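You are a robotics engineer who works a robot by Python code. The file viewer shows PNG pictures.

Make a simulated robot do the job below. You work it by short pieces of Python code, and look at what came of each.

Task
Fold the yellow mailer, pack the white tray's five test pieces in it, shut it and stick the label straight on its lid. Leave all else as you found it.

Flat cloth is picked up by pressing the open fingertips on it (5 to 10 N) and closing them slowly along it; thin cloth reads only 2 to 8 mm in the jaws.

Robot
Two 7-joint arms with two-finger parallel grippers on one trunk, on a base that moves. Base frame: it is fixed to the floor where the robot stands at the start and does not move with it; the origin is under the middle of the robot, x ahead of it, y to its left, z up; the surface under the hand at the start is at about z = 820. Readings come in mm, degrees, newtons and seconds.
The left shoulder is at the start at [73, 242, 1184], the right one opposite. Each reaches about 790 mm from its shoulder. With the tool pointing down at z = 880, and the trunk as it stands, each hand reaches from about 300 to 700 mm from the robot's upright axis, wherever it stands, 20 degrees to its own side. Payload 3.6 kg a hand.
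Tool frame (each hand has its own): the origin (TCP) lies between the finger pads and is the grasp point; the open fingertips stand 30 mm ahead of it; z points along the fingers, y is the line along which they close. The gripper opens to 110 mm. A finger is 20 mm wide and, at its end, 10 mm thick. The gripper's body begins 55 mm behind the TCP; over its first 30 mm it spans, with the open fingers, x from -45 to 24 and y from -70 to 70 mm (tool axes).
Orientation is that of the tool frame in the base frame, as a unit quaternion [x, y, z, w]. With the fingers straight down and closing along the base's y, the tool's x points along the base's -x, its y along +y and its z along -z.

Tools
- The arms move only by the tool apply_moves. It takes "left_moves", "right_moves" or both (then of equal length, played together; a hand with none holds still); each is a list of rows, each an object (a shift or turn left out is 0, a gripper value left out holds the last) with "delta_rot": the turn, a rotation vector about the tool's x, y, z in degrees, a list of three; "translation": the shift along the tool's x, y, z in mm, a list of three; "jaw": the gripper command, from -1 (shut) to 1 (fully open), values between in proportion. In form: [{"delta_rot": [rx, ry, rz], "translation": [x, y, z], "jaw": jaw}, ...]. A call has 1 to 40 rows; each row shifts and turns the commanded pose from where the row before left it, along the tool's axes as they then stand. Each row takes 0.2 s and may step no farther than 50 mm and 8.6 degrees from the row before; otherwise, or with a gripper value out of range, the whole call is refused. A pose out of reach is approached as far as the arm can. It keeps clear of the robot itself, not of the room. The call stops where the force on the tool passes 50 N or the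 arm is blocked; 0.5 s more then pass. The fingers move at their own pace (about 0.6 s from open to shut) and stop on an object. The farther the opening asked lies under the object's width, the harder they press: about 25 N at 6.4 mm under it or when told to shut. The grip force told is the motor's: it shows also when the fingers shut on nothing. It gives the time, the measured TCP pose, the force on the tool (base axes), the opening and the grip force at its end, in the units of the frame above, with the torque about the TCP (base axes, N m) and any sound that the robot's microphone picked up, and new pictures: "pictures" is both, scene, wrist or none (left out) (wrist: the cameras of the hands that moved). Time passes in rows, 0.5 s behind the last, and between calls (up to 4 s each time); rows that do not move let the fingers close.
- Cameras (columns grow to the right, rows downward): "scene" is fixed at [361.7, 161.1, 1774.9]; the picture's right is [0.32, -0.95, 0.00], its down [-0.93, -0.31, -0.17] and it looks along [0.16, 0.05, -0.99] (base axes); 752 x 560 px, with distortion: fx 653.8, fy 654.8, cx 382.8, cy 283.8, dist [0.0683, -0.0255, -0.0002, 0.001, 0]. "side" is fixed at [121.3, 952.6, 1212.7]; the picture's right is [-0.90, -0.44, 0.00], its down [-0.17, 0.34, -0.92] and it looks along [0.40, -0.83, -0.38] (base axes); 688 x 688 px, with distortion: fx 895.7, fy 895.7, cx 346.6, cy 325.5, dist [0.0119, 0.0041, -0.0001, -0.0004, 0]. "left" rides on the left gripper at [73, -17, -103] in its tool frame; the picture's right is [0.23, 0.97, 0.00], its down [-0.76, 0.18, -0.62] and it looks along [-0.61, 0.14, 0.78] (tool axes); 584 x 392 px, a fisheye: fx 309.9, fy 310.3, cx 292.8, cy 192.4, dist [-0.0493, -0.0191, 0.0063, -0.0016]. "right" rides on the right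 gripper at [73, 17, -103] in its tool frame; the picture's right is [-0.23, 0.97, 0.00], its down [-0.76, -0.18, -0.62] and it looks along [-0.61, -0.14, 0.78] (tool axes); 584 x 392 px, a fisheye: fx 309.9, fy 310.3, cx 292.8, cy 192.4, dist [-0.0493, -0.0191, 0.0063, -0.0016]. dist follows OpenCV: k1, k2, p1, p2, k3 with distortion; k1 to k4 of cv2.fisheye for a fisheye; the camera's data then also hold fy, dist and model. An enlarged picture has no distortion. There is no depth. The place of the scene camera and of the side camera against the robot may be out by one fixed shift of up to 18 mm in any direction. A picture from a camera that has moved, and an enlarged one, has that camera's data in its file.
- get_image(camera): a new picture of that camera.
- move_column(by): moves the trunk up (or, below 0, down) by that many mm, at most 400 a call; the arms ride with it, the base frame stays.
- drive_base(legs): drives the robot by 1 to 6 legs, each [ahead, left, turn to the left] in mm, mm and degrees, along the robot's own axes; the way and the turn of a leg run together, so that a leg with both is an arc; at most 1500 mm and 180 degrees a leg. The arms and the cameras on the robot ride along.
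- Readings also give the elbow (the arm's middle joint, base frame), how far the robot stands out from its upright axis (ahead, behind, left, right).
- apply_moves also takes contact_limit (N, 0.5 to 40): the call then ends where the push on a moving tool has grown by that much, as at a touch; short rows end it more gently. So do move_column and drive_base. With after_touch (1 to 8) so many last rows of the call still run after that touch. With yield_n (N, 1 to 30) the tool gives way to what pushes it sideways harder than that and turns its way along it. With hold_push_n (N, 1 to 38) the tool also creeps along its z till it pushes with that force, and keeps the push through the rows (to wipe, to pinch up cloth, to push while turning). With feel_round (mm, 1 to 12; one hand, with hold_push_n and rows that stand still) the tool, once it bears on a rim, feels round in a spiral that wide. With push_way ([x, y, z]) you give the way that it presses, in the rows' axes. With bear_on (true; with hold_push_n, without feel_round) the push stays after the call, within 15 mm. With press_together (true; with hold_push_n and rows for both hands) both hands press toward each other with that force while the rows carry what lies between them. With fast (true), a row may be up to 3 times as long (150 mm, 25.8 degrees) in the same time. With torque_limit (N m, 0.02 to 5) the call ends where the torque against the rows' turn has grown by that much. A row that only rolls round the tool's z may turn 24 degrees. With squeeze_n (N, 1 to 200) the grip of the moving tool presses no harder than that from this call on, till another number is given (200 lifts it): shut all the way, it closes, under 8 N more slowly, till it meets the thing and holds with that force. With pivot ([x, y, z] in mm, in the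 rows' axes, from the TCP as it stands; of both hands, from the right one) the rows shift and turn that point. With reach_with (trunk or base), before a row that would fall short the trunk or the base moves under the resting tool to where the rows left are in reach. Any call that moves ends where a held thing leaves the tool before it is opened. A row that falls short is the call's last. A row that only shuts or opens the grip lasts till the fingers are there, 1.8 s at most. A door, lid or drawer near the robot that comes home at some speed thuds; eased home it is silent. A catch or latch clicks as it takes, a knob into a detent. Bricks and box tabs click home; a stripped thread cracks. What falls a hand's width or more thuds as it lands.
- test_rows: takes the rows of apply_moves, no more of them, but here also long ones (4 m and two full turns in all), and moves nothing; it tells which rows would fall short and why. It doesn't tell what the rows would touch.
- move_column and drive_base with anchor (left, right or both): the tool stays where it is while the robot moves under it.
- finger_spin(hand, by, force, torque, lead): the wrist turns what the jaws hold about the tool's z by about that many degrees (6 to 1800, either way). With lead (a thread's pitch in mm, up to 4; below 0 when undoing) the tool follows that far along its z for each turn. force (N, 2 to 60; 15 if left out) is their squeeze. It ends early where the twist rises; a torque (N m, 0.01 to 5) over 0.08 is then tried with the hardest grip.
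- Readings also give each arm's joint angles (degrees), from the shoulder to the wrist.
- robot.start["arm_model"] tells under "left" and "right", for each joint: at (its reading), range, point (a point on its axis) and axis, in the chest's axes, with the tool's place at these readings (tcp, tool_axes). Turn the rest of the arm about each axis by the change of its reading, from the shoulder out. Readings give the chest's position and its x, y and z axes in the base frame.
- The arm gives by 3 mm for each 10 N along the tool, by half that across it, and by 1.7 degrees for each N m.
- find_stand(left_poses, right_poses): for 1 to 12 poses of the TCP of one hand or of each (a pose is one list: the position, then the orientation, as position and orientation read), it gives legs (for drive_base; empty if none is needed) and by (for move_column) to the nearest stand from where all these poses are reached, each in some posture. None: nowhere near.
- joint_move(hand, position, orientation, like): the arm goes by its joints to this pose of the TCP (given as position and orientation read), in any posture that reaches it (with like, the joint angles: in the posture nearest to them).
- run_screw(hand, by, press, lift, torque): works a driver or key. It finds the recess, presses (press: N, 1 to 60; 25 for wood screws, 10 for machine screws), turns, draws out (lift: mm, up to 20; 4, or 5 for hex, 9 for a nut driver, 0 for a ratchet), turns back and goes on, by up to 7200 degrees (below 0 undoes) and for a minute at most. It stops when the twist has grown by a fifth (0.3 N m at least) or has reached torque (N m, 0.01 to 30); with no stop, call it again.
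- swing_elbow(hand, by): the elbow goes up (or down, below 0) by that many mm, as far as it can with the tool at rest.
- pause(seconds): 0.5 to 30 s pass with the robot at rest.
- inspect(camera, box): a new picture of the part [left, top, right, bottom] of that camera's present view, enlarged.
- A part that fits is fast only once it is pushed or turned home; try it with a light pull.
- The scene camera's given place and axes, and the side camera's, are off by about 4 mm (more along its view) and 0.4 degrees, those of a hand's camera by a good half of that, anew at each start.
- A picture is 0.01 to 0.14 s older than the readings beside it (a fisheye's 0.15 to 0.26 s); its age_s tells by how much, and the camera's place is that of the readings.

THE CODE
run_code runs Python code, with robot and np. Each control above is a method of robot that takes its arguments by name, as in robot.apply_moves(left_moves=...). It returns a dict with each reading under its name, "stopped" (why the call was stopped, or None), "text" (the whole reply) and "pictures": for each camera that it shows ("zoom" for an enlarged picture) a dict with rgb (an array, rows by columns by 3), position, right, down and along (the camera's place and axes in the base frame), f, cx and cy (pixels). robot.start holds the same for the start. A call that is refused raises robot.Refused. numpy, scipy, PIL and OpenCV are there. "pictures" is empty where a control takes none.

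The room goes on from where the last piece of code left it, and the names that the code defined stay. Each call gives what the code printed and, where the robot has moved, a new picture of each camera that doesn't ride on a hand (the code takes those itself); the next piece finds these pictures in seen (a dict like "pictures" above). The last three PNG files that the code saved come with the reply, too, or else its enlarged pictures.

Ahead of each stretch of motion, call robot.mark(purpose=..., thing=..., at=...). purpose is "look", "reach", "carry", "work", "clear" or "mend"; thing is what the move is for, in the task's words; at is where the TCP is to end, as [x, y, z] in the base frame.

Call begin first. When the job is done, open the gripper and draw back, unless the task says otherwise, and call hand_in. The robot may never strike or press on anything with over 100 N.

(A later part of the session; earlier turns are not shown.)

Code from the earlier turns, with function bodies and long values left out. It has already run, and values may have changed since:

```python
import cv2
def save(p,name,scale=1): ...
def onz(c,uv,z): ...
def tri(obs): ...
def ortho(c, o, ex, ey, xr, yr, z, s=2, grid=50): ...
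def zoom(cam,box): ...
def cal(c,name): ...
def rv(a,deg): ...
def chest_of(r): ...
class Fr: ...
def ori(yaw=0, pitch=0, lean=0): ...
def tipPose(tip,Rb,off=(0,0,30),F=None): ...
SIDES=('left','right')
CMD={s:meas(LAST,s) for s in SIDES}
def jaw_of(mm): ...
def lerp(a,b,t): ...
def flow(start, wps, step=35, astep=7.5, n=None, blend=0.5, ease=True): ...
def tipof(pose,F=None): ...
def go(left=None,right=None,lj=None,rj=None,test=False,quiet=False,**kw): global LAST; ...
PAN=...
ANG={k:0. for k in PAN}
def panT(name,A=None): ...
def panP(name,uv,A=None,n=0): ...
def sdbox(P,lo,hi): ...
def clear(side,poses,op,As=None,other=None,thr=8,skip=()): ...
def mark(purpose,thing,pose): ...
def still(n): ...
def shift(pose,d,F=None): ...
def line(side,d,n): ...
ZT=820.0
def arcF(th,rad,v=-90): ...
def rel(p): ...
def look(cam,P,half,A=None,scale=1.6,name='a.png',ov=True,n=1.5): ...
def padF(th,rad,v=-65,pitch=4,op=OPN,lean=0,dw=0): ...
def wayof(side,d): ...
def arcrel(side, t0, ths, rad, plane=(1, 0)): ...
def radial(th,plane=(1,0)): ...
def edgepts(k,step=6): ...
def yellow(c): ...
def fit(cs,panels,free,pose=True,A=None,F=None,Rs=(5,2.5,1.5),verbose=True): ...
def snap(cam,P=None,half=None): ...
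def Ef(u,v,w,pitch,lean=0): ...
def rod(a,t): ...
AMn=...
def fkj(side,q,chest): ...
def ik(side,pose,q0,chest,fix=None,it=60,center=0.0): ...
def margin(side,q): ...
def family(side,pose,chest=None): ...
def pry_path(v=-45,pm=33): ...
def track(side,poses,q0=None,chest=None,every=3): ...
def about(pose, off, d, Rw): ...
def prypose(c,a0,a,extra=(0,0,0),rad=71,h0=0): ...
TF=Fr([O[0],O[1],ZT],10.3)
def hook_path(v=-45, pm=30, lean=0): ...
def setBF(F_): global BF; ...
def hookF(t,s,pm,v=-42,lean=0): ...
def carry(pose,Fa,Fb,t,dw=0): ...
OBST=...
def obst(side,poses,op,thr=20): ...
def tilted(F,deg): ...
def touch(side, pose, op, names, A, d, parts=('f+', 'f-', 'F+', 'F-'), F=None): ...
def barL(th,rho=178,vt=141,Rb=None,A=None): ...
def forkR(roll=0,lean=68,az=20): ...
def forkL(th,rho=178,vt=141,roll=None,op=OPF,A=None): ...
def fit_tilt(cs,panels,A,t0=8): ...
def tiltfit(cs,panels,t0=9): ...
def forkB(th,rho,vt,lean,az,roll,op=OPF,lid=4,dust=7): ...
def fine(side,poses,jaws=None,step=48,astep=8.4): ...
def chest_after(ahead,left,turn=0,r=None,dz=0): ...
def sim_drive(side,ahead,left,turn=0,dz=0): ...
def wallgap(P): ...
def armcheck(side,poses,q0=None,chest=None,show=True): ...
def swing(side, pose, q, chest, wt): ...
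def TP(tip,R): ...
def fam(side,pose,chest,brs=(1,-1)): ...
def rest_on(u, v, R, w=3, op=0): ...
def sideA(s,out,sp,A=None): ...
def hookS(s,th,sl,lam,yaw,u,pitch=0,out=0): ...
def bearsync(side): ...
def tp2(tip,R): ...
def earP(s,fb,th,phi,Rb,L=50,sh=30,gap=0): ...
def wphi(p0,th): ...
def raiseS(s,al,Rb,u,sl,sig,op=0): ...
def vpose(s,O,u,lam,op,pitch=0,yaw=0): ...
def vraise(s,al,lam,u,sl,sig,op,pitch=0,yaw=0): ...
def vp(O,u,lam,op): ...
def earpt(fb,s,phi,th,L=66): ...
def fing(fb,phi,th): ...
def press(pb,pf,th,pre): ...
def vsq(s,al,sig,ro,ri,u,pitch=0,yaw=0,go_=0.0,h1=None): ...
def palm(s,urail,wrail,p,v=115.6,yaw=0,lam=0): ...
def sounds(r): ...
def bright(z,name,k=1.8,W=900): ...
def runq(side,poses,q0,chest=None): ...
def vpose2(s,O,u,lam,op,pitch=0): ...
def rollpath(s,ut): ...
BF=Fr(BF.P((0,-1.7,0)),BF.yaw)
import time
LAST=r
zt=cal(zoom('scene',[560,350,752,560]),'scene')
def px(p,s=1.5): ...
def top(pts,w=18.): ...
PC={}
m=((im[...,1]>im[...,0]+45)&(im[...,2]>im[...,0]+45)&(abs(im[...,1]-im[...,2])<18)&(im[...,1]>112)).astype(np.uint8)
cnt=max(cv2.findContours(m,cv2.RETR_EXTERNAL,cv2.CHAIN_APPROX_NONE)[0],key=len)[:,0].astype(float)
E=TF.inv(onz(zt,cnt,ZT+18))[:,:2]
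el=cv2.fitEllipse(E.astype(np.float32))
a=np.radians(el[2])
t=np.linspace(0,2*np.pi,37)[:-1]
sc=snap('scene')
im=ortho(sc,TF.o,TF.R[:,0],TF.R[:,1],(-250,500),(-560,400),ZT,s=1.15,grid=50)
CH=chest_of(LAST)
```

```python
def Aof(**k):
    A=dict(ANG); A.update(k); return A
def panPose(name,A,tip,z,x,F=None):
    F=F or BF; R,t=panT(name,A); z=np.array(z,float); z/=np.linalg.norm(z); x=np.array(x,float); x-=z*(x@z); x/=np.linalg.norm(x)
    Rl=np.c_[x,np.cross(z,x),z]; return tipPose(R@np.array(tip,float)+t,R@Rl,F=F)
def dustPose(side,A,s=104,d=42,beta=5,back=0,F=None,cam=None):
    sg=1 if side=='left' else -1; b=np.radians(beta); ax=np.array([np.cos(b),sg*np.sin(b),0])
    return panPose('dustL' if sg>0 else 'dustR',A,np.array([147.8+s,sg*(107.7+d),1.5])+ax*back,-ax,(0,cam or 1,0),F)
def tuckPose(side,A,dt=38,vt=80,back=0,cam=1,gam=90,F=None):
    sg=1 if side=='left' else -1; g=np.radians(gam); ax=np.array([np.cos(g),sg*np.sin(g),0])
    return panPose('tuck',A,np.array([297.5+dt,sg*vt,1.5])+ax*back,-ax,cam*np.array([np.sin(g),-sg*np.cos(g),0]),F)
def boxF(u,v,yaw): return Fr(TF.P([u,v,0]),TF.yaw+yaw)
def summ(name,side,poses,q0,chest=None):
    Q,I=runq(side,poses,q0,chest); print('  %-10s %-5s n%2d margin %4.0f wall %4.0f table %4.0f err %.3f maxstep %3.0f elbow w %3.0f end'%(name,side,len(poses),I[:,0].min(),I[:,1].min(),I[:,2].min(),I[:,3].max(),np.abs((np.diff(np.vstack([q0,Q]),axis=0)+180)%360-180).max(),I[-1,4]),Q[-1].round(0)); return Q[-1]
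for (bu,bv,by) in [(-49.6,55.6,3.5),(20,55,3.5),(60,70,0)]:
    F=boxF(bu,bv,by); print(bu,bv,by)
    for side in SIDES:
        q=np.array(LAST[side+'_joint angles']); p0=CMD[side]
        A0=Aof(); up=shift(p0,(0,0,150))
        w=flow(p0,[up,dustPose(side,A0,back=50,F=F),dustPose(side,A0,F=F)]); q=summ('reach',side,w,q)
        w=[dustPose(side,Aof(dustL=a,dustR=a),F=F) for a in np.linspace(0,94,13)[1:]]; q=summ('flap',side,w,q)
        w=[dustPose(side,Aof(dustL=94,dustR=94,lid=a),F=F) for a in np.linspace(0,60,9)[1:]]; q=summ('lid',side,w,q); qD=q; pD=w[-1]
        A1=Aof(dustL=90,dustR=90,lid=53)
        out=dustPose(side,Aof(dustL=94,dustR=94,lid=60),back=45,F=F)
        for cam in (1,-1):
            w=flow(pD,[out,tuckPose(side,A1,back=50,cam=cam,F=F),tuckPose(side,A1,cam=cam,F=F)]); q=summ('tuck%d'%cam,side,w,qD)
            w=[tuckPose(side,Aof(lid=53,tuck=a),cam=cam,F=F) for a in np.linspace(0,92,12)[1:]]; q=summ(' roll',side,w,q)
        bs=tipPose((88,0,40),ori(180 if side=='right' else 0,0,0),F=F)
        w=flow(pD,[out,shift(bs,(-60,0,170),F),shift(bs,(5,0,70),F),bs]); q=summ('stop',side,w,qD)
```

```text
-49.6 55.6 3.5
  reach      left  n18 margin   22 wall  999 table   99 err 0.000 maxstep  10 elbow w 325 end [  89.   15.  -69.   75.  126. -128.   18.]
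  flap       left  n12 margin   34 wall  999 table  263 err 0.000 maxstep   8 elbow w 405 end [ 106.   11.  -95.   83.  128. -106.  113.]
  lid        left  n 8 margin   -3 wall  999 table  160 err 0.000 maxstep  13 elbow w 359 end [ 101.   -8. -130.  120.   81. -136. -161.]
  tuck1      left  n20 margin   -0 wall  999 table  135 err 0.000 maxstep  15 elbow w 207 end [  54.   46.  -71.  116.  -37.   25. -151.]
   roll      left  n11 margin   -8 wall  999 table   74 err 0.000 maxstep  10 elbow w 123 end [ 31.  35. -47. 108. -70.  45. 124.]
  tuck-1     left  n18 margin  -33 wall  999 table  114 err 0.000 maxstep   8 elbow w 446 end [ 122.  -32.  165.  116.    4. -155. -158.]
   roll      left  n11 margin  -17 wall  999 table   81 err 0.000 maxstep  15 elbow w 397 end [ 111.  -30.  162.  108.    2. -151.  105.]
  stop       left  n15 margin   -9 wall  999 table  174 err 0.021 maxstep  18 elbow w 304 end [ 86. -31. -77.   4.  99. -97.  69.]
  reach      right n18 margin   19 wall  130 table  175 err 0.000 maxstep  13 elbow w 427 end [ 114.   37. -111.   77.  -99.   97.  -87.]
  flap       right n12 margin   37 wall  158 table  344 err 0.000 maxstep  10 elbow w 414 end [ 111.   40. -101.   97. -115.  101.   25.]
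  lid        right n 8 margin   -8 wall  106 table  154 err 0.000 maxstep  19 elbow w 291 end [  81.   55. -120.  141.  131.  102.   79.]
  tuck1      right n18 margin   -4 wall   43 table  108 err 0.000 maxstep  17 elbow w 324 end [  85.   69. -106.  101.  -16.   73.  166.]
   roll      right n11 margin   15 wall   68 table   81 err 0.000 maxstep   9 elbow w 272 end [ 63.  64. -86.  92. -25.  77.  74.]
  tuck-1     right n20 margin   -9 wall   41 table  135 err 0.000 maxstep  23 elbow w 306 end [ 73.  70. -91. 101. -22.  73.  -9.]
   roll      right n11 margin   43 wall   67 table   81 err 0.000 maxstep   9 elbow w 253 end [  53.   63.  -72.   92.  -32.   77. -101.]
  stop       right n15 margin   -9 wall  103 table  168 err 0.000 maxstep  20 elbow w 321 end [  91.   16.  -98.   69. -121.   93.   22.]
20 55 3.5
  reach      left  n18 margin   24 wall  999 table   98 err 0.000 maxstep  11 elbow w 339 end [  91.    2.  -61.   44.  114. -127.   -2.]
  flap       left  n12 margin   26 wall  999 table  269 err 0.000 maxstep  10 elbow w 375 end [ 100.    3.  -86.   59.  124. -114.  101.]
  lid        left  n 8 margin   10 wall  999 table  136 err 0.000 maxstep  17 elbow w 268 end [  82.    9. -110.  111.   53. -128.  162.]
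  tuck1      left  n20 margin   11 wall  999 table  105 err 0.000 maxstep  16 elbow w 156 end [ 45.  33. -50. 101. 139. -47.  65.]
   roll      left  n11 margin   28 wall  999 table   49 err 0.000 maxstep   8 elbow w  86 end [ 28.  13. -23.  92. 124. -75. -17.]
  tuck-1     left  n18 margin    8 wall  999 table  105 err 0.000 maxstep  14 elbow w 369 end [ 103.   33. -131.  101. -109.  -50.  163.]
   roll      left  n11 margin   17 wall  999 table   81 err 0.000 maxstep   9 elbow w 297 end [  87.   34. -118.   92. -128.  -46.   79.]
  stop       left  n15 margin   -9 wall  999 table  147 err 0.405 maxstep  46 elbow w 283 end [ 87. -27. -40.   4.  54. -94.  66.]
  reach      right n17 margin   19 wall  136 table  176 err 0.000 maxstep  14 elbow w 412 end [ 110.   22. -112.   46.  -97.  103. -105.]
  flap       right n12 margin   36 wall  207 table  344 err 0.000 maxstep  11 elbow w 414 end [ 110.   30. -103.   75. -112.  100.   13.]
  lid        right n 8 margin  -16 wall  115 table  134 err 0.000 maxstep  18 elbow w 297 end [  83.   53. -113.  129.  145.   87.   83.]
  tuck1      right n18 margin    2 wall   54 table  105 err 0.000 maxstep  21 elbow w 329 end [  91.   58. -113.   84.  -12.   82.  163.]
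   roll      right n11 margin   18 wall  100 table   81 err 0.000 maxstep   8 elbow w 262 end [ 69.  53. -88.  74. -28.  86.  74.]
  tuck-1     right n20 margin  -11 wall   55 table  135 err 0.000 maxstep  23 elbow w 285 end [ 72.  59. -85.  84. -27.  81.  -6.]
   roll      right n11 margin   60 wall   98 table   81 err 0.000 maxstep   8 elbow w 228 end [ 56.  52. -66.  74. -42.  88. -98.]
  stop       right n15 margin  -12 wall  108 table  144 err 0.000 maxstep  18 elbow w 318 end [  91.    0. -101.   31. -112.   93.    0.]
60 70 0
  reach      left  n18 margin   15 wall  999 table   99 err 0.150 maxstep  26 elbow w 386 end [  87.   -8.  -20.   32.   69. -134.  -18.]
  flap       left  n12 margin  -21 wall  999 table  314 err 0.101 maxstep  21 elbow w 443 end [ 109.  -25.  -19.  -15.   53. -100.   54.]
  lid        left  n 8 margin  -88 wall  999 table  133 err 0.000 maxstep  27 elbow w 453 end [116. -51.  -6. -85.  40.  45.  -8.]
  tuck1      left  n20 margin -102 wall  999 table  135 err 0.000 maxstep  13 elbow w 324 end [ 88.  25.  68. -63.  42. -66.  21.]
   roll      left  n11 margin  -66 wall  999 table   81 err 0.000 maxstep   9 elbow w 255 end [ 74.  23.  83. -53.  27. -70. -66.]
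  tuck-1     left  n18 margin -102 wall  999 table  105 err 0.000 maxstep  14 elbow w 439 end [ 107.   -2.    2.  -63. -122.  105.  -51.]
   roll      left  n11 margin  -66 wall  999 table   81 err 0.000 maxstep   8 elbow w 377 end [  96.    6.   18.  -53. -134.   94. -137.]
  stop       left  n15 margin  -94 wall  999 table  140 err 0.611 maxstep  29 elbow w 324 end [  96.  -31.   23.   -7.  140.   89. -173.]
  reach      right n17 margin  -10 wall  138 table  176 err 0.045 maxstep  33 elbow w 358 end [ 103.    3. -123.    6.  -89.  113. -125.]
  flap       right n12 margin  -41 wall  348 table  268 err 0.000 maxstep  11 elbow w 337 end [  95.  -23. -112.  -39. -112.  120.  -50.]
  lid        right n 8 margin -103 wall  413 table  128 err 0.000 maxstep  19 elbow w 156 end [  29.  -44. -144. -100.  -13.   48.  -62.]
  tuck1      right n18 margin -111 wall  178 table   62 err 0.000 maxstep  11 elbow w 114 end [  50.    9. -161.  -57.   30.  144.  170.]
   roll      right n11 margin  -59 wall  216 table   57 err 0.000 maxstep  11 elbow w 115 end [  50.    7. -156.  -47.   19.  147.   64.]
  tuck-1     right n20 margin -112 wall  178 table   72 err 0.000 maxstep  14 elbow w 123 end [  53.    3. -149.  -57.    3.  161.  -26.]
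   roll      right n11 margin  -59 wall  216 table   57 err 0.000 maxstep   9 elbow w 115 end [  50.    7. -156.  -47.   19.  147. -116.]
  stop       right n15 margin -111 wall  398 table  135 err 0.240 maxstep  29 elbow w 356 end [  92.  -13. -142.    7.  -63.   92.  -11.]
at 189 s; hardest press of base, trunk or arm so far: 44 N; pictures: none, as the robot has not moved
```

```python
def famq(side,pose,chest=None,brs=(1,-1),q3s=(-145,-130,-115,-100,-85,-70,-55,-40,-25,-10),show=True):
    chest=chest or CH; res=[]
    for br in brs:
        seed=None
        for q3 in q3s:
            got=None
            for s0 in ([seed] if seed is not None else [])+[[80,25,q3,100,q5,br*90,0] for q5 in (-120,0,120)]:
                s0=np.array(s0,float); s0[2]=q3
                q,e,P=ik(side,pose,s0,chest,fix=2,it=40)
                if e<0.01 and q[5]*br>0 and q[3]>0 and -30<q[1]<110: got=(q,P); break
            if got:
                seed=got[0]; q,P=got; Q=TF.inv(np.linspace(P[3],P[5],8)); tg=(sdbox(Q,(-184,-510,-60),(575,900,0))-np.linspace(68,52,8)).min()
                res.append((q,margin(side,q),wallgap(P) if side=='right' else 999,tg,P[3,2]-ZT))
                if show: print('    ',q.round(0),'m%.0f wall%.0f tab%.0f elw%.0f'%res[-1][1:])
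    return res
F=boxF(20,55,3.5)
for side in SIDES:
    for lid in (0,25,52):
        print(side,lid); famq(side,dustPose(side,Aof(dustL=94,dustR=94,lid=lid),F=F),q3s=(-140,-115,-90,-65,-40))
```

```text
left 0
     [ 127.   -8. -140.   62.  -59.   75. -149.] m7 wall999 tab345 elw492
     [ 116.    1. -115.   62.  -93.   90. -144.] m24 wall999 tab345 elw445
     [ 102.    4.  -90.   62. -126.  110. -150.] m22 wall999 tab317 elw385
     [  89.    1.  -65.   62. -163.  132. -166.] m1 wall999 tab256 elw324
     [ 77.  -8. -40.  62. 147. 159. 162.] m5 wall999 tab207 elw275
     [ 127.   -8. -140.   62.  163.  -75.   73.] m1 wall999 tab345 elw491
     [ 116.    1. -115.   62.  140.  -90.   89.] m24 wall999 tab345 elw445
     [ 102.    4.  -90.   62.  125. -110.  101.] m27 wall999 tab317 elw385
     [  89.    1.  -65.   62.  113. -132.  110.] m24 wall999 tab256 elw324
     [  77.   -8.  -40.   62.  106. -159.  121.] m5 wall999 tab207 elw275
left 25
     [ 138.   -8. -140.   99.  -97.   47.  -85.] m7 wall999 tab290 elw540
     [ 117.    8. -115.   99. -129.   81.  -99.] m31 wall999 tab290 elw451
     [  95.   13.  -90.   99. -158.  109. -122.] m6 wall999 tab277 elw345
     [  73.    8.  -65.   99.  164.  137. -154.] m-0 wall999 tab173 elw241
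     [ 52.  -8. -40.  99. 113. 158. 160.] m6 wall999 tab97 elw159
     [ 137.   -8. -140.   99.  107.  -47.  119.] m7 wall999 tab290 elw540
     [ 117.    8. -115.   99.   97.  -81.  127.] m31 wall999 tab290 elw451
     [  95.   13.  -90.   99.   92. -109.  129.] m36 wall999 tab277 elw345
     [  73.    8.  -65.   99.   87. -137.  129.] m27 wall999 tab173 elw241
     [  52.   -8.  -40.   99.   71. -158.  117.] m6 wall999 tab97 elw159
left 52
     [ 124.  -15. -140.  112. -158.   85.  -50.] m6 wall999 tab175 elw472
     [  97.    7. -115.  112.  169.  116.  -94.] m-5 wall999 tab175 elw343
     [  70.   13.  -90.  112.  140.  129. -129.] m24 wall999 tab150 elw218
     [  44.    7.  -65.  112.  119.  124. -155.] m17 wall999 tab74 elw117
     [  17.  -15.  -40.  112.  109.   97. -174.] m-2 wall999 tab126 elw74
     [ 124.  -15. -140.  112.   71.  -85.  179.] m-7 wall999 tab175 elw472
     [  97.    7. -115.  112.   66. -116.  163.] m9 wall999 tab175 elw343
     [  70.   13.  -90.  112.   52. -129.  143.] m29 wall999 tab150 elw218
     [  44.    7.  -65.  112.   25. -124.  111.] m30 wall999 tab74 elw117
     [ 17. -15. -40. 112. -11. -97.  65.] m8 wall999 tab127 elw74
right 0
     [ 130.   20. -140.   77.  -72.   73.   16.] m7 wall260 tab345 elw500
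     [ 117.   29. -115.   77. -100.   90.   17.] m32 wall221 tab345 elw443
     [ 102.   32.  -90.   77. -126.  109.   11.] m38 wall210 tab314 elw382
     [  87.   29.  -65.   77. -154.  130.   -4.] m10 wall221 tab254 elw322
     [ 75.  20. -40.  77. 160. 161. -36.] m3 wall260 tab196 elw264
     [ 130.   20. -140.   77.  148.  -73. -124.] m7 wall259 tab345 elw500
     [ 117.   29. -115.   77.  133.  -90. -110.] m31 wall221 tab345 elw443
     [ 102.   32.  -90.   77.  124. -109.  -99.] m40 wall209 tab314 elw382
     [  87.   29.  -65.   77.  120. -130.  -90.] m34 wall221 tab254 elw322
     [  75.   20.  -40.   77.  122. -161.  -73.] m3 wall260 tab196 elw264
right 25
     [ 134.   35. -140.  115. -122.   52.   72.] m7 wall187 tab290 elw499
     [ 115.   46. -115.  115. -135.   74.   57.] m29 wall145 tab290 elw420
     [  95.   49.  -90.  115. -147.   90.   43.] m17 wall135 tab285 elw351
     [  75.   46.  -65.  115. -161.  107.   28.] m3 wall145 tab218 elw281
     [ 56.  35. -40. 115. 175. 128.   3.] m-11 wall187 tab143 elw203
     [ 134.   35. -140.  115.   86.  -52.  -81.] m7 wall187 tab290 elw499
     [ 115.   46. -115.  115.   87.  -74.  -82.] m29 wall145 tab290 elw420
     [ 95.  49. -90. 115.  87. -90. -83.] m29 wall134 tab285 elw351
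     [  75.   46.  -65.  115.   87. -107.  -84.] m29 wall145 tab218 elw281
     [  56.   35.  -40.  115.   86. -128.  -86.] m29 wall187 tab143 elw203
right 52
     [ 114.   42. -140.  131.  165.   80.  101.] m-1 wall154 tab175 elw407
     [  93.   53. -115.  131.  163.   84.   81.] m1 wall117 tab175 elw333
     [ 71.  56. -90. 131. 162.  86.  65.] m2 wall109 tab175 elw274
     [ 50.  53. -65. 131. 160.  88.  50.] m4 wall117 tab170 elw215
     [ 29.  42. -40. 131. 158.  90.  30.] m6 wall154 tab143 elw145
     [ 114.   42. -140.  131.   30.  -80.  -33.] m7 wall154 tab175 elw407
     [  93.   53. -115.  131.   32.  -84.  -51.] m13 wall117 tab175 elw333
     [ 71.  56. -90. 131.  32. -86. -65.] m13 wall109 tab175 elw274
     [ 50.  53. -65. 131.  32. -88. -78.] m13 wall117 tab170 elw216
     [ 29.  42. -40. 131.  31. -90. -97.] m13 wall154 tab143 elw145
at 189 s; hardest press of base, trunk or arm so far: 44 N; pictures: none, as the robot has not moved
```

```python
def bestq(side,pose,chest,seed,q3s=(-135,-120,-105,-90,-75,-60,-45)):
    best=None; 
    for q3 in q3s:
        s0=np.array(seed,float); s0[2]=q3
        q,e,P=ik(side,pose,s0,chest,fix=2,it=30)
        if e>0.01 or q[5]*seed[5]<0 or q[3]<0: continue
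        for j in (4,6):   # unwrap against the seed so that a pass through the limit shows
            q[j]=seed[j]+(q[j]-seed[j]+180)%360-180
        Q=TF.inv(np.linspace(P[3],P[5],8)); tg=(sdbox(Q,(-184,-510,-60),(575,900,0))-np.linspace(68,52,8)).min()
        if tg<25 or (side=='right' and wallgap(P)<25): continue
        m=margin(side,q)
        if best is None or m>best[0]: best=(m,q)
    return best or (-99,np.array(seed))
import itertools
t0=time.time()
for dz in (0,-100,-180):
    ch=chest_after(0,0,dz=dz)
    for (bu,bv,by) in [(-49.6,55.6,3.5),(20,55,3.5),(20,0,3.5),(20,120,3.5),(20,55,-15),(20,55,20)]:
        F=boxF(bu,bv,by); o=[]
        for side,seeds in (('left',[[90,10,-70,70,125,-125,10],[100,5,-90,62,125,-110,101],[70,13,-90,112,52,-129,143]]),('right',[[110,30,-110,70,-99,97,-90],[102,32,-90,77,-126,109,11],[93,53,-115,125,-175,84,75]])):
            for A,sd in zip((Aof(),Aof(dustL=94,dustR=94),Aof(dustL=94,dustR=94,lid=48)),seeds):
                m,q=bestq(side,dustPose(side,A,beta=(5 if side=='left' else -3),d=45,F=F),ch,sd); o.append('%3.0f'%m)
            o.append(str(q.round(0)))
        print(dz,bu,bv,by,' '.join(o))
print(time.time()-t0)
```

```text
0 -49.6 55.6 3.5  37  34  21 [  29.    0.  -60.  123.   20. -134.  104.]  42  42 -17 [ 116.   49. -135.  142. -181.   83.   90.]
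0 20 55 3.5  28  26  32 [  58.   11.  -75.  112.   48. -131.  129.]  42  42  -5 [ 118.   45. -135.  128. -169.   68.   91.]
0 20 0 3.5  16  15  26 [  74.    3.  -90.  102.   60. -129.  144.]  42  42  -4 [ 106.   62. -120.  128. -168.   67.   72.]
0 20 120 3.5  38  38  23 [  30.    6.  -45.  121.   20. -119.   87.]  36  40  -2 [ 120.   29. -135.  125. -166.   72.  101.]
0 20 55 -15 -99  18  31 [  49.   17.  -60.  113.   36. -100.   87.]  42  42  -4 [ 119.   30. -135.  131. -168.   92.  107.]
0 20 55 20  39  30  14 [  38.   -9.  -60.  104.   26. -147.  127.] -99  40   9 [  95.   58. -105.  119. -155.   55.   52.]
-100 -49.6 55.6 3.5  22  23  -1 [ 136.   -4. -120.  128.   91.  -95.  173.]  42  42  -2 [  99.   60.  -90.  146. -165.  102.   57.]
-100 20 55 3.5  23  23  19 [  94.   12.  -90.  117.   83. -133.  153.]  35  41  13 [ 125.   52. -120.  131. -151.   76.   71.]
-100 20 0 3.5 -99  11  18 [  94.    2.  -90.  107.   84. -133.  154.]  33  40  13 [ 112.   66. -105.  131. -151.   78.   54.]
-100 20 120 3.5  26  27  18 [ 110.   23. -105.  126.   80. -113.  152.]  31  36  13 [ 126.   38. -120.  128. -151.   79.   81.]
-100 20 55 -15 -99  12  26 [ 124.   17. -120.  118.   63.  -73.  132.]  42  42  10 [ 141.   30. -135.  134. -146.   83.  104.]
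-100 20 55 20  25  26  -1 [ 132.  -11. -120.  108.  106. -101.  173.] -99  36  22 [ 124.   57. -120.  122. -136.   54.   50.]
-180 -49.6 55.6 3.5   8   9  12 [ 158.   -3. -120.  126.  100.  -75.  157.]  30  34   1 [  91.   56.  -60.  143. -161.  123.   36.]
-180 20 55 3.5 -99  17  25 [ 145.    3. -120.  116.   95.  -81.  147.] -99  27  15 [ 114.   55.  -90.  129. -146.   95.   48.]
-180 20 0 3.5 -99 -99  23 [ 128.   -0. -105.  106.   98. -103.  149.] -99  27  15 [ 140.   62. -120.  129. -133.   75.   52.]
-180 20 120 3.5  17  15  19 [ 142.   17. -120.  125.   89.  -86.  146.] -99  27  18 [ 127.   41. -105.  126. -141.   89.   64.]
-180 20 55 -15 -99 -99  27 [ 124.   23. -105.  117.   78.  -82.  119.]  27  32  12 [ 129.   43. -105.  132. -147.  109.   72.]
-180 20 55 20  12  13  13 [ 149.  -10. -120.  107.  115.  -90.  159.] -99 -99  24 [ 100.   59.  -75.  120. -135.   83.   24.]
2.71563458442688
at 189 s; hardest press of base, trunk or arm so far: 44 N; pictures: none, as the robot has not moved
```

```python
zl=cal(zoom('scene',[610,155,752,285]),'scene'); save(zl,'s1.png',1.5)
zd=cal(zoom('side',[245,150,375,280]),'side'); save(zd,'s2.png',1.5)
```

```text
at 189 s; hardest press of base, trunk or arm so far: 44 N; pictures: s1.png, s2.png
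```

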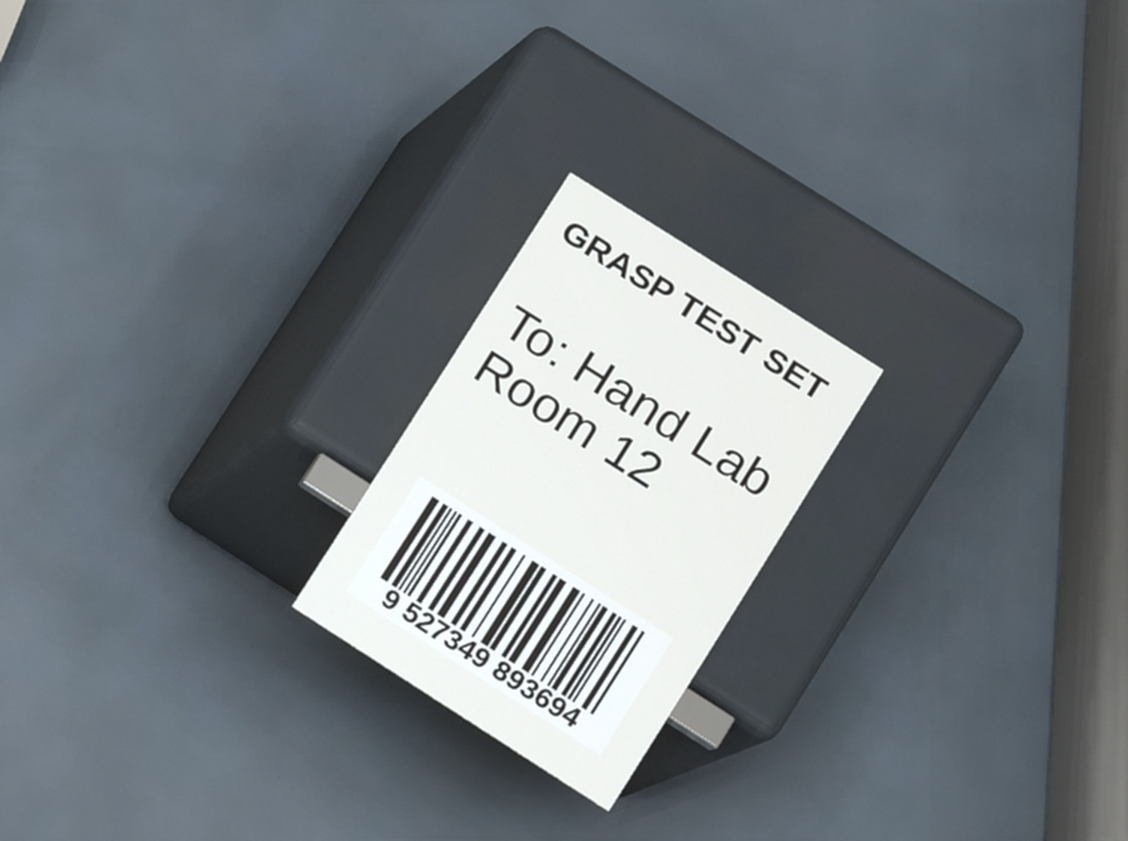

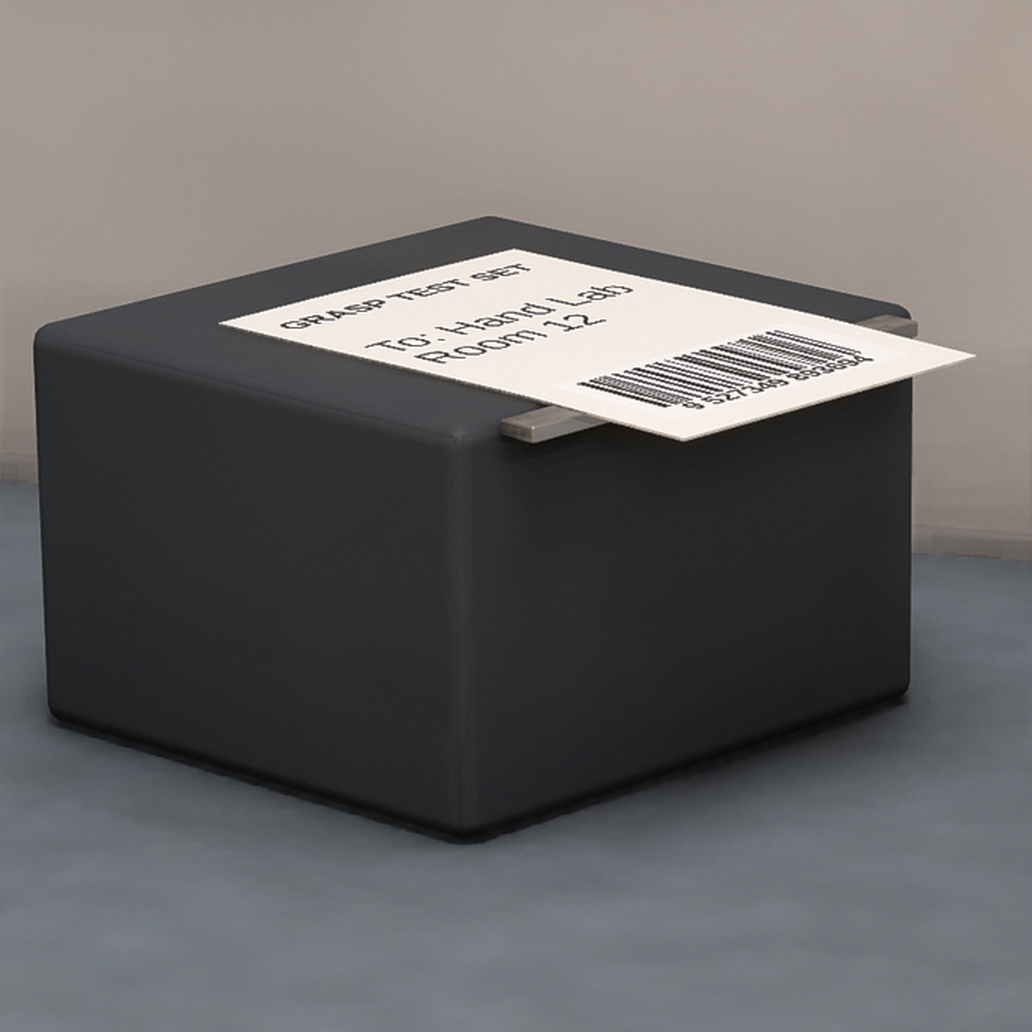

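```python
pairs={'farL':((570,173),(219,323)),'farR':((883,371),(515,249)),'nearR':((609,811),(977,355)),'nearL':((292,606),(686,439)),'barL':((303,481),(532,428)),'barR':((715,745),(918,324)),'barLb':((320,454),(502,419)),'dispFL':((291,432),(462,437))}
LB={}
for k,(a,b) in pairs.items():
    P,e=tri([(zl,px(a)),(zd,px(b))]); LB[k]=P; print(k,TF.inv(P).round(1),np.round(e,1))
ax=(LB['farL']+LB['farR']-LB['nearL']-LB['nearR'])/2; print('len',np.linalg.norm(ax),'wid',np.linalg.norm(LB['farL']-LB['farR']),np.linalg.norm(LB['nearL']-LB['nearR']))
lyaw=np.degrees(np.arctan2(ax[1],ax[0])); print('yaw TF',lyaw-TF.yaw)
o=(LB['nearL']+LB['nearR'])/2; LF=Fr(np.r_[o[:2],ZT],lyaw)
for k in LB: print(k,LF.inv(LB[k]).round(1))
```

```text
farL [ 355.1 -360.2   75.1] [0.4 0.4]
farR [ 321.2 -428.    75.2] [0.3 0.3]
nearR [ 219.4 -377.8   74.5] [0.2 0.2]
nearL [ 253.1 -309.9   74.3] [0. 0.]
barL [ 280.3 -310.    74.2] [0.2 0.2]
barR [ 236.1 -398.9   73.9] [0.2 0.2]
barLb [ 286.6 -313.    74.5] [0.2 0.2]
dispFL [ 291.5 -307.3   72.4] [0.6 0.6]
len 113.64559224851274 wid 75.83556580872356 75.84903156340657
yaw TF -26.224850475788656
farL [113.9  37.9  75.1]
farR [113.4 -37.9  75.2]
nearR [ -0.1 -37.9  74.5]
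nearL [ 0.1 37.9 74.3]
barL [24.6 49.8 74.2]
barR [ 24.2 -49.4  73.9]
barLb [31.5 50.  74.5]
dispFL [33.5 57.3 72.4]
at 189 s; hardest press of base, trunk or arm so far: 44 N; pictures: none, as the robot has not moved
```

```python
OBST['disp']=((250,-470,0),(400,-305,76))
def labPose(F,tip,al=6,cam=1,roll=0):
    a=np.radians(al); z=np.array([np.cos(a),0,-np.sin(a)]); x=rv(z,roll)@np.array([0,cam,0.]); return tipPose(tip,np.c_[x,np.cross(z,x),z],F=F)
for cam in (1,-1):
    print('pick cam',cam); famq('right',labPose(LF,(19,0,74.5),6,cam),q3s=(-140,-115,-90,-65,-40))
for (bu,bv,by) in [(-49.6,55.6,3.5),(10,55,3.5)]:
    F=boxF(bu,bv,by)
    print('lay',bu); famq('right',labPose(F,(-38,-12,92),12,1),q3s=(-140,-115,-90,-65,-40))
```

```text
pick cam 1
     [  77.   21. -140.   17.  163.   35.   57.] m1 wall191 tab46 elw237
     [  74.   23. -115.   16.  145.   34.   51.] m14 wall191 tab46 elw232
     [ 71.  24. -90.  17. 128.  32.  45.] m15 wall191 tab46 elw227
     [ 67.  24. -65.  17. 110.  28.  41.] m15 wall191 tab46 elw222
     [ 65.  21. -40.  16.  89.  24.  40.] m14 wall191 tab46 elw218
     [  77.   21. -140.   17.    1.  -35. -105.] m7 wall191 tab46 elw236
     [  74.   23. -115.   17.  -17.  -34. -112.] m15 wall190 tab46 elw233
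     [  71.   24.  -90.   17.  -36.  -32. -119.] m15 wall190 tab46 elw228
     [  67.   24.  -65.   17.  -55.  -28. -125.] m15 wall191 tab46 elw222
     [  65.   21.  -40.   17.  -79.  -24. -128.] m15 wall190 tab46 elw217
pick cam -1
     [  77.   21. -140.   16.  163.   35. -123.] m1 wall191 tab45 elw236
     [  74.   23. -115.   16.  145.   34. -129.] m14 wall191 tab46 elw232
     [  71.   24.  -90.   17.  128.   32. -135.] m15 wall191 tab46 elw227
     [  67.   24.  -65.   17.  110.   28. -139.] m15 wall191 tab46 elw222
     [  65.   21.  -40.   16.   89.   24. -140.] m14 wall191 tab46 elw218
     [  77.   21. -140.   16.    1.  -35.   75.] m7 wall190 tab46 elw236
     [  74.   23. -115.   17.  -17.  -34.   68.] m15 wall190 tab46 elw233
     [ 71.  24. -90.  17. -36. -32.  61.] m15 wall190 tab46 elw228
     [ 67.  24. -65.  17. -55. -28.  55.] m15 wall190 tab46 elw222
     [ 65.  21. -40.  17. -79. -24.  52.] m15 wall190 tab46 elw217
lay -49.6
     [  90.   18. -140.  132.  102.  152.  -23.] m7 wall273 tab129 elw298
     [  67.   34. -115.  132.  100.  128.  -32.] m12 wall197 tab129 elw210
     [ 43.  39. -90. 132. 102. 108. -38.] m12 wall179 tab126 elw148
     [ 19.  34. -65. 132. 105.  88. -43.] m12 wall197 tab129 elw98
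     [ -4.  18. -40. 132. 114.  61. -55.] m12 wall273 tab129 elw64
     [  90.   18. -140.  132.   48. -152.  -76.] m7 wall273 tab129 elw298
     [  67.   34. -115.  132.   12. -128. -121.] m12 wall197 tab129 elw211
     [  43.   39.  -90.  132.   -9. -108. -148.] m12 wall179 tab126 elw148
     [  19.   34.  -65.  132.  -23.  -88. -172.] m0 wall197 tab129 elw99
     [ -4.  18. -40. 132. -33. -61. 158.] m12 wall272 tab129 elw64
lay 10
     [  96.   19. -140.  124.  124.  128.   -2.] m7 wall268 tab98 elw329
     [  74.   34. -115.  124.  116.  115.  -19.] m20 wall199 tab98 elw242
     [ 52.  38. -90. 124. 114. 100. -30.] m20 wall182 tab98 elw173
     [ 29.  34. -65. 124. 115.  84. -39.] m20 wall199 tab98 elw113
     [  8.  19. -40. 124. 121.  63. -54.] m20 wall268 tab98 elw63
     [  96.   19. -140.  124.   35. -128.  -91.] m7 wall268 tab98 elw330
     [  75.   34. -115.  124.   12. -115. -123.] m20 wall199 tab98 elw242
     [  52.   38.  -90.  124.   -4. -101. -148.] m20 wall182 tab98 elw173
     [  29.   34.  -65.  124.  -16.  -85. -170.] m2 wall199 tab98 elw113
     [  8.  19. -40. 124. -25. -63. 160.] m12 wall268 tab97 elw63
at 189 s; hardest press of base, trunk or arm so far: 44 N; pictures: none, as the robot has not moved
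```

```python
def wedgePose(side,A,ll,dt,vt=45,cam=1,F=None,tilt=0):
    # two finger bars along v: one pad's edge on the lid ll behind its front crease, the other on the tuck dt below it
    sg=1 if side=='left' else -1
    a=panP('lid',(297.5-ll,0),A,-1.5); b=panP('tuck',(297.5+dt,0),A,-1.5); C=panP('lid',(297.5,0),A)
    c=(b-a); op=np.linalg.norm(c); c/=op; m=np.cross([0,1,0],c); m*=np.sign(m@(C-(a+b)/2))   # m: from the chord toward the corner
    mid=(a+b)/2+m*10.5; mid[1]=sg*vt; z=np.array([0,-sg,0.]); x=cam*m
    return tipPose(mid,np.c_[x,np.cross(z,x),z],F=F),op
for (bu,bv,by) in [(-49.6,55.6,3.5),(10,55,3.5)]:
    F=boxF(bu,bv,by)
    for cam in (1,-1):
        for nm,p in (('t0',tuckPose('left',Aof(lid=48),cam=cam,F=F)),('t92',tuckPose('left',Aof(lid=48,tuck=92),cam=cam,F=F)),('w1',wedgePose('left',Aof(lid=72,tuck=106),25,25,cam=cam,F=F)[0])):
            print(bu,'cam',cam,nm,'camera dir',(F.R.T@p[1][:,0]).round(2)); famq('left',p,brs=(-1,),q3s=(-130,-105,-80,-55,-30))
```

```text
-49.6 cam 1 t0 camera dir [-0.74 -0.    0.68]
     [ 104.   39. -130.  116. -106.  -41.  -26.] m17 wall999 tab148 elw369
     [  84.   47. -105.  116. -141.  -26.   -6.] m23 wall999 tab148 elw299
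     [ 64.  47. -80. 116. 171. -23.  35.] m-7 wall999 tab148 elw236
     [ 44.  41. -55. 116. 135. -34.  71.] m28 wall999 tab127 elw170
     [ 26.  26. -30. 116. 118. -59.  92.] m28 wall999 tab96 elw99
-49.6 cam 1 t92 camera dir [-0.65 -0.   -0.76]
     [  95.   37. -130.  108. -109.  -45. -118.] m17 wall999 tab93 elw331
     [  77.   44. -105.  108. -143.  -31.  -99.] m21 wall999 tab93 elw267
     [ 57.  45. -80. 108. 175. -28. -65.] m-11 wall999 tab93 elw208
     [ 38.  39. -55. 108. 141. -39. -33.] m23 wall999 tab90 elw149
     [ 22.  24. -30. 108. 122. -62. -12.] m36 wall999 tab69 elw87
-49.6 cam 1 w1 camera dir [-0.56  0.    0.83]
     [  91.   29. -130.  102. -103.  -47.  -18.] m17 wall999 tab62 elw307
     [  73.   37. -105.  102. -139.  -31.   -1.] m25 wall999 tab61 elw242
     [ 54.  37. -80. 102. 172. -27.  37.] m-8 wall999 tab61 elw181
     [ 35.  31. -55. 102. 136. -39.  70.] m28 wall999 tab60 elw123
     [ 20.  15. -30. 102. 117. -64.  90.] m38 wall999 tab45 elw71
-49.6 cam -1 t0 camera dir [ 0.74  0.   -0.68]
     [ 104.   39. -130.  116. -106.  -41.  154.] m17 wall999 tab148 elw369
     [  84.   47. -105.  116. -141.  -26.  174.] m-2 wall999 tab148 elw299
     [  64.   47.  -80.  116.  171.  -23. -145.] m-7 wall999 tab148 elw236
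     [  44.   41.  -55.  116.  135.  -34. -109.] m28 wall999 tab127 elw170
     [ 26.  26. -30. 116. 118. -59. -88.] m28 wall999 tab96 elw99
-49.6 cam -1 t92 camera dir [0.65 0.   0.76]
     [  95.   37. -130.  108. -109.  -45.   62.] m17 wall999 tab93 elw331
     [  77.   44. -105.  108. -143.  -31.   81.] m21 wall999 tab93 elw267
     [ 57.  45. -80. 108. 175. -28. 115.] m-11 wall999 tab93 elw208
     [ 38.  39. -55. 108. 141. -39. 147.] m23 wall999 tab90 elw149
     [ 22.  24. -30. 108. 122. -62. 168.] m4 wall999 tab69 elw87
-49.6 cam -1 w1 camera dir [ 0.56 -0.   -0.83]
     [  91.   29. -130.  102. -103.  -47.  162.] m10 wall999 tab62 elw307
     [  73.   37. -105.  102. -139.  -31.  179.] m-7 wall999 tab61 elw242
     [  54.   37.  -80.  102.  172.  -27. -143.] m-8 wall999 tab61 elw181
     [  35.   31.  -55.  102.  136.  -39. -110.] m28 wall999 tab60 elw123
     [ 20.  15. -30. 102. 117. -64. -90.] m38 wall999 tab45 elw71
10 cam 1 t0 camera dir [-0.74 -0.    0.68]
     [ 104.   34. -130.  102. -111.  -48.  -11.] m17 wall999 tab148 elw374
     [  87.   41. -105.  102. -145.  -34.    8.] m19 wall999 tab148 elw306
     [ 68.  42. -80. 102. 175. -32.  38.] m-11 wall999 tab148 elw241
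     [ 50.  36. -55. 102. 143. -42.  67.] m21 wall999 tab122 elw176
     [ 35.  22. -30. 102. 124. -64.  88.] m40 wall999 tab83 elw111
10 cam 1 t92 camera dir [-0.65 -0.   -0.76]
     [  96.   31. -130.   94. -112.  -52. -104.] m17 wall999 tab93 elw336
     [  80.   38. -105.   94. -146.  -40.  -87.] m18 wall999 tab93 elw273
     [ 62.  39. -80.  94. 178. -38. -61.] m-14 wall999 tab93 elw214
     [ 45.  33. -55.  94. 148. -47. -34.] m16 wall999 tab90 elw155
     [ 31.  20. -30.  94. 127. -67. -14.] m37 wall999 tab60 elw99
10 cam 1 w1 camera dir [-0.56  0.    0.83]
     [  92.   24. -130.   88. -108.  -53.   -2.] m17 wall999 tab61 elw311
     [  76.   31. -105.   88. -143.  -39.   13.] m21 wall999 tab61 elw250
     [ 59.  32. -80.  88. 177. -37.  41.] m-13 wall999 tab61 elw191
     [ 43.  26. -55.  88. 144. -47.  68.] m20 wall999 tab61 elw134
     [ 30.  12. -30.  88. 123. -68.  87.] m35 wall999 tab41 elw87
10 cam -1 t0 camera dir [ 0.74  0.   -0.68]
     [ 104.   34. -130.  102. -111.  -48.  169.] m3 wall999 tab148 elw374
     [  87.   41. -105.  102. -145.  -34. -172.] m-0 wall999 tab148 elw306
     [  68.   42.  -80.  102.  175.  -32. -142.] m-11 wall999 tab148 elw241
     [  50.   36.  -55.  102.  143.  -42. -113.] m21 wall999 tab122 elw176
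     [ 35.  22. -30. 102. 124. -64. -92.] m40 wall999 tab83 elw111
10 cam -1 t92 camera dir [0.65 0.   0.76]
     [  96.   31. -130.   94. -112.  -52.   76.] m17 wall999 tab93 elw336
     [  80.   38. -105.   94. -146.  -40.   93.] m18 wall999 tab93 elw273
     [ 62.  39. -80.  94. 178. -38. 119.] m-14 wall999 tab93 elw214
     [ 45.  33. -55.  94. 148. -47. 146.] m16 wall999 tab90 elw155
     [ 31.  20. -30.  94. 127. -67. 166.] m6 wall999 tab60 elw99
10 cam -1 w1 camera dir [ 0.56 -0.   -0.83]
     [  92.   24. -130.   88. -108.  -53.  178.] m-6 wall999 tab61 elw311
     [  76.   31. -105.   88. -143.  -39. -167.] m5 wall999 tab61 elw250
     [  59.   32.  -80.   88.  177.  -37. -139.] m-13 wall999 tab61 elw191
     [  43.   26.  -55.   88.  144.  -47. -112.] m20 wall999 tab61 elw134
     [ 30.  12. -30.  88. 123. -68. -93.] m35 wall999 tab41 elw87
at 189 s; hardest press of base, trunk or arm so far: 44 N; pictures: none, as the robot has not moved
```

```python
def gR(yaw,tilt): return rv([0,0,1],yaw)@ori(0,tilt,0)
def gp(F,c,yaw,tilt,w):
    R=gR(yaw,tilt); t=np.array([c[0],c[1],13.]); t=t+R[:,2]*((13-8.5)/-R[2,2]); t[2]=w
    return tipPose(t,R,F=F)
G={'purple':dict(c=(4.5,-425.2),yaw=-114.1,tilt=13,wd=46.6)}
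g=G['purple']; hov=gp(TF,g['c'],g['yaw'],g['tilt'],55)
pR=CMD['right']; pL=CMD['left']
print(tipof(pR),tipof(pL))
up=tipPose((-8,-115.3,92),ori(180,25,0))
wr=[pR]+flow(pR,[tipPose((-18,-115.3,112),ori(180,25,0)),tipPose((-25,-300,125),gR(-140,10)),shift(hov,(0,0,45)),hov],step=45,astep=8)
jr=[jaw_of(24)]*5+[jaw_of(24)]*2+[jaw_of(61)]*(len(wr)-7)
A0=Aof()
preL=dustPose('left',A0,d=42,back=52)
wl=[pL]+flow(pL,[tipPose((-35,115,100),ori(0,30,0)),tipPose((10,160,225),ori(-50,10,5)),preL],step=35,astep=8,n=len(wr)-1)
jl=[jaw_of(24)]*len(wl)
print(len(wr),len(wl))
clear('right',wr,[24]*7+[61]*40,other=(wl,24)); clear('left',wl,24); obst('right',wr,61); obst('left',wl,24)
summ('r','right',wr,np.array(LAST['right_joint angles'])); summ('l','left',wl,np.array(LAST['left_joint angles']))
print([tuple(tipof(p).round(0)) for p in wr])
go(wl,wr,jl,jr,test=True);
```

```text
[  28.79180664 -115.20872317   12.16697559] [ 12.04822844 115.21233023  13.49009959]
15 16
clear right {('base', 'f-'): (4.6, 0), ('earFR', 'bulge'): (0.2, 0), ('outR', 'f+'): (6.4, 0), ('outR', 'F+'): (5.9, 0), ('outR', 'body'): (4.1, 0), ('outR', 'bulge'): (-2.6, 0), ('spR', 'F+'): (5.9, 0), ('spR', 'F-'): (7.6, 1), ('spR', 'body'): (3.4, 0), ('spR', 'bulge'): (-3.2, 0), ('inR', 'f-'): (6.5, 2), ('inR', 'F-'): (7.4, 1), ('inR', 'body'): (3.5, 0), ('inR', 'bulge'): (-3.2, 0), 'table': (7.5, 0), 'hand': (112.7, 0), ('spR', 'f+'): (7.4, 2), ('spR', 'f-'): (6.5, 2)}
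clear left {('base', 'f-'): (5.5, 0), ('earFL', 'body'): (2.8, 0), ('outL', 'f+'): (6.6, 2), ('outL', 'F+'): (6.7, 1), ('outL', 'body'): (-0.6, 0), ('spL', 'F+'): (6.8, 2), ('spL', 'F-'): (6.8, 0), ('spL', 'body'): (-1.2, 0), ('inL', 'f-'): (7.1, 0), ('inL', 'F-'): (6.8, 0), ('inL', 'body'): (-1.2, 0), ('spL', 'f+'): (6.7, 2), ('spL', 'f-'): (7.3, 2)}
obst right {'table': (7.3, 0)}
obst left {'table': (8.1, 0)}
  r          right n15 margin   17 wall   65 table  159 err 0.000 maxstep  18 elbow w 356 end [ 100.   52. -118.   49. -110.   89.  -95.]
  l          left  n16 margin   18 wall  999 table   96 err 0.000 maxstep  14 elbow w 355 end [  95.   14.  -67.   73.  134. -135.   22.]
[(np.float64(29.0), np.float64(-115.0), np.float64(12.0)), (np.float64(19.0), np.float64(-115.0), np.float64(32.0)), (np.float64(0.0), np.float64(-116.0), np.float64(73.0)), (np.float64(-15.0), np.float64(-135.0), np.float64(105.0)), (np.float64(-20.0), np.float64(-162.0), np.float64(114.0)), (np.float64(-21.0), np.float64(-190.0), np.float64(116.0)), (np.float64(-22.0), np.float64(-218.0), np.float64(118.0)), (np.float64(-22.0), np.float64(-249.0), np.float64(119.0)), (np.float64(-20.0), np.float64(-284.0), np.float64(120.0)), (np.float64(-15.0), np.float64(-325.0), np.float64(119.0)), (np.float64(-6.0), np.float64(-370.0), np.float64(115.0)), (np.float64(5.0), np.float64(-413.0), np.float64(110.0)), (np.float64(17.0), np.float64(-456.0), np.float64(104.0)), (np.float64(24.0), np.float64(-484.0), np.float64(77.0)), (np.float64(24.0), np.float64(-484.0), np.float64(55.0))]
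test 16 rows: every row is in reach
at 189 s; hardest press of base, trunk or arm so far: 44 N; pictures: scene, side
```

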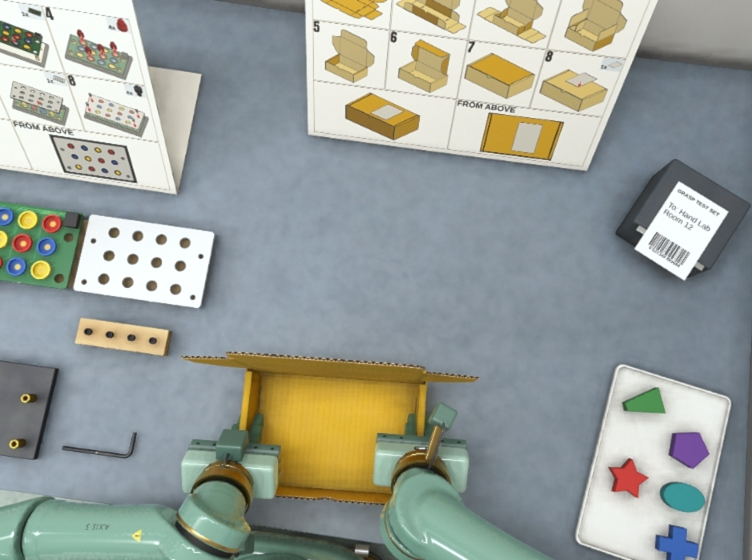

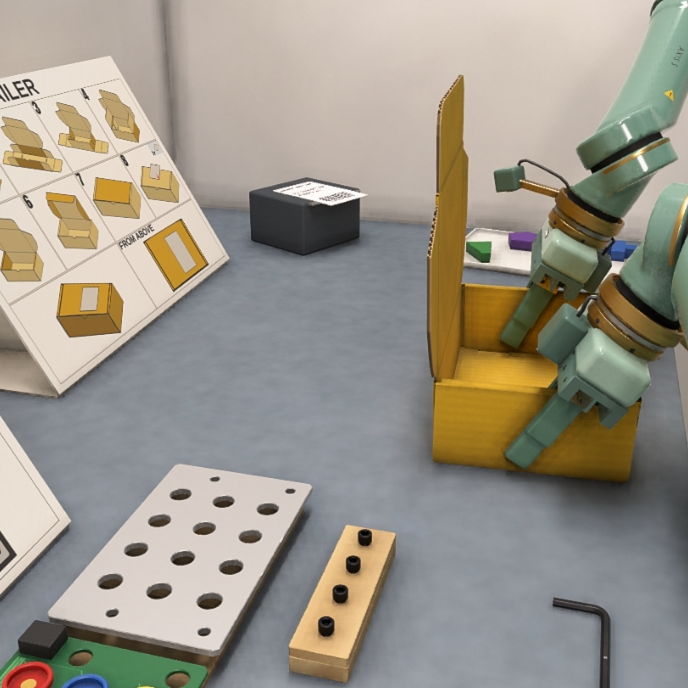

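```python
def dense(poses,k=4): return [lerp(a,b,(i+1)/k) for a,b in zip(poses,poses[1:]) for i in range(k)]
def djaw(js,k=4): return [ (js[min(i+1,len(js)-1)]+1)*55 for i in range(60) for _ in range(k)]
wr=[pR]+flow(pR,[tipPose((-22,-115.3,128),ori(180,25,0)),tipPose((-25,-300,130),gR(-140,10)),shift(hov,(0,0,45)),hov],step=45,astep=8,blend=0.35,n=15)
jr=[jaw_of(24)]*7+[jaw_of(61)]*(len(wr)-7)
wl=[pL]+flow(pL,[tipPose((-42,115,115),ori(0,30,0)),tipPose((10,160,225),ori(-50,10,5)),preL],step=35,astep=8,n=len(wr)-1,blend=0.35)
jl=[jaw_of(24)]*len(wl)
clear('right',dense(wr[1:]),djaw(jr[1:]),thr=6); clear('left',dense(wl[1:]),24,thr=6); print(len(wr),len(wl))
t=go(wl,wr,jl,jr,test=True)
if 'every row' in t['text']:
    mark('reach','purple test piece on the white tray',hov)
    r=go(wl,wr,jl,jr)
    cr=snap('right'); save(cr,'s1.png',1.6); cl=snap('left'); save(cl,'s2.png',1.6)
```

```text
clear right {}
clear left {}
16 17
test 17 rows: every row is in reach
  left tip [ 77.3 154.8 228.4] err [-4.3  0.4 -0.1] 0.7 deg F [-0.7  0.6  0.6] T [-0.02  0.03  0.  ] open 24.2 grip 0.1 q [91.9, 13.8, -62.6, 75.5, 134.5, -140.9, 27.9]
  right tip [  22.1 -484.8   60.3] err [-1.9 -0.4  5.2] 0.9 deg F [-0.7 -0.6  0.1] T [-0.03  0.03 -0.02] open 61.4 grip 0.1 q [103.3, 52.5, -123.9, 51.2, -107.3, 88.0, -93.3]
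  stopped: None ['time: 194.3', "left joints allow a turn about the tool's z of: [210.0, -190.0]", "right joints allow a turn about the tool's z of: [270.0, -80.0]", 'hardest press of base, trunk or arm so far: 44 N', 'stops so far: 2, the hardest at 62 N']
at 194 s; hardest press of base, trunk or arm so far: 44 N; pictures: scene, side, s1.png, s2.png
```

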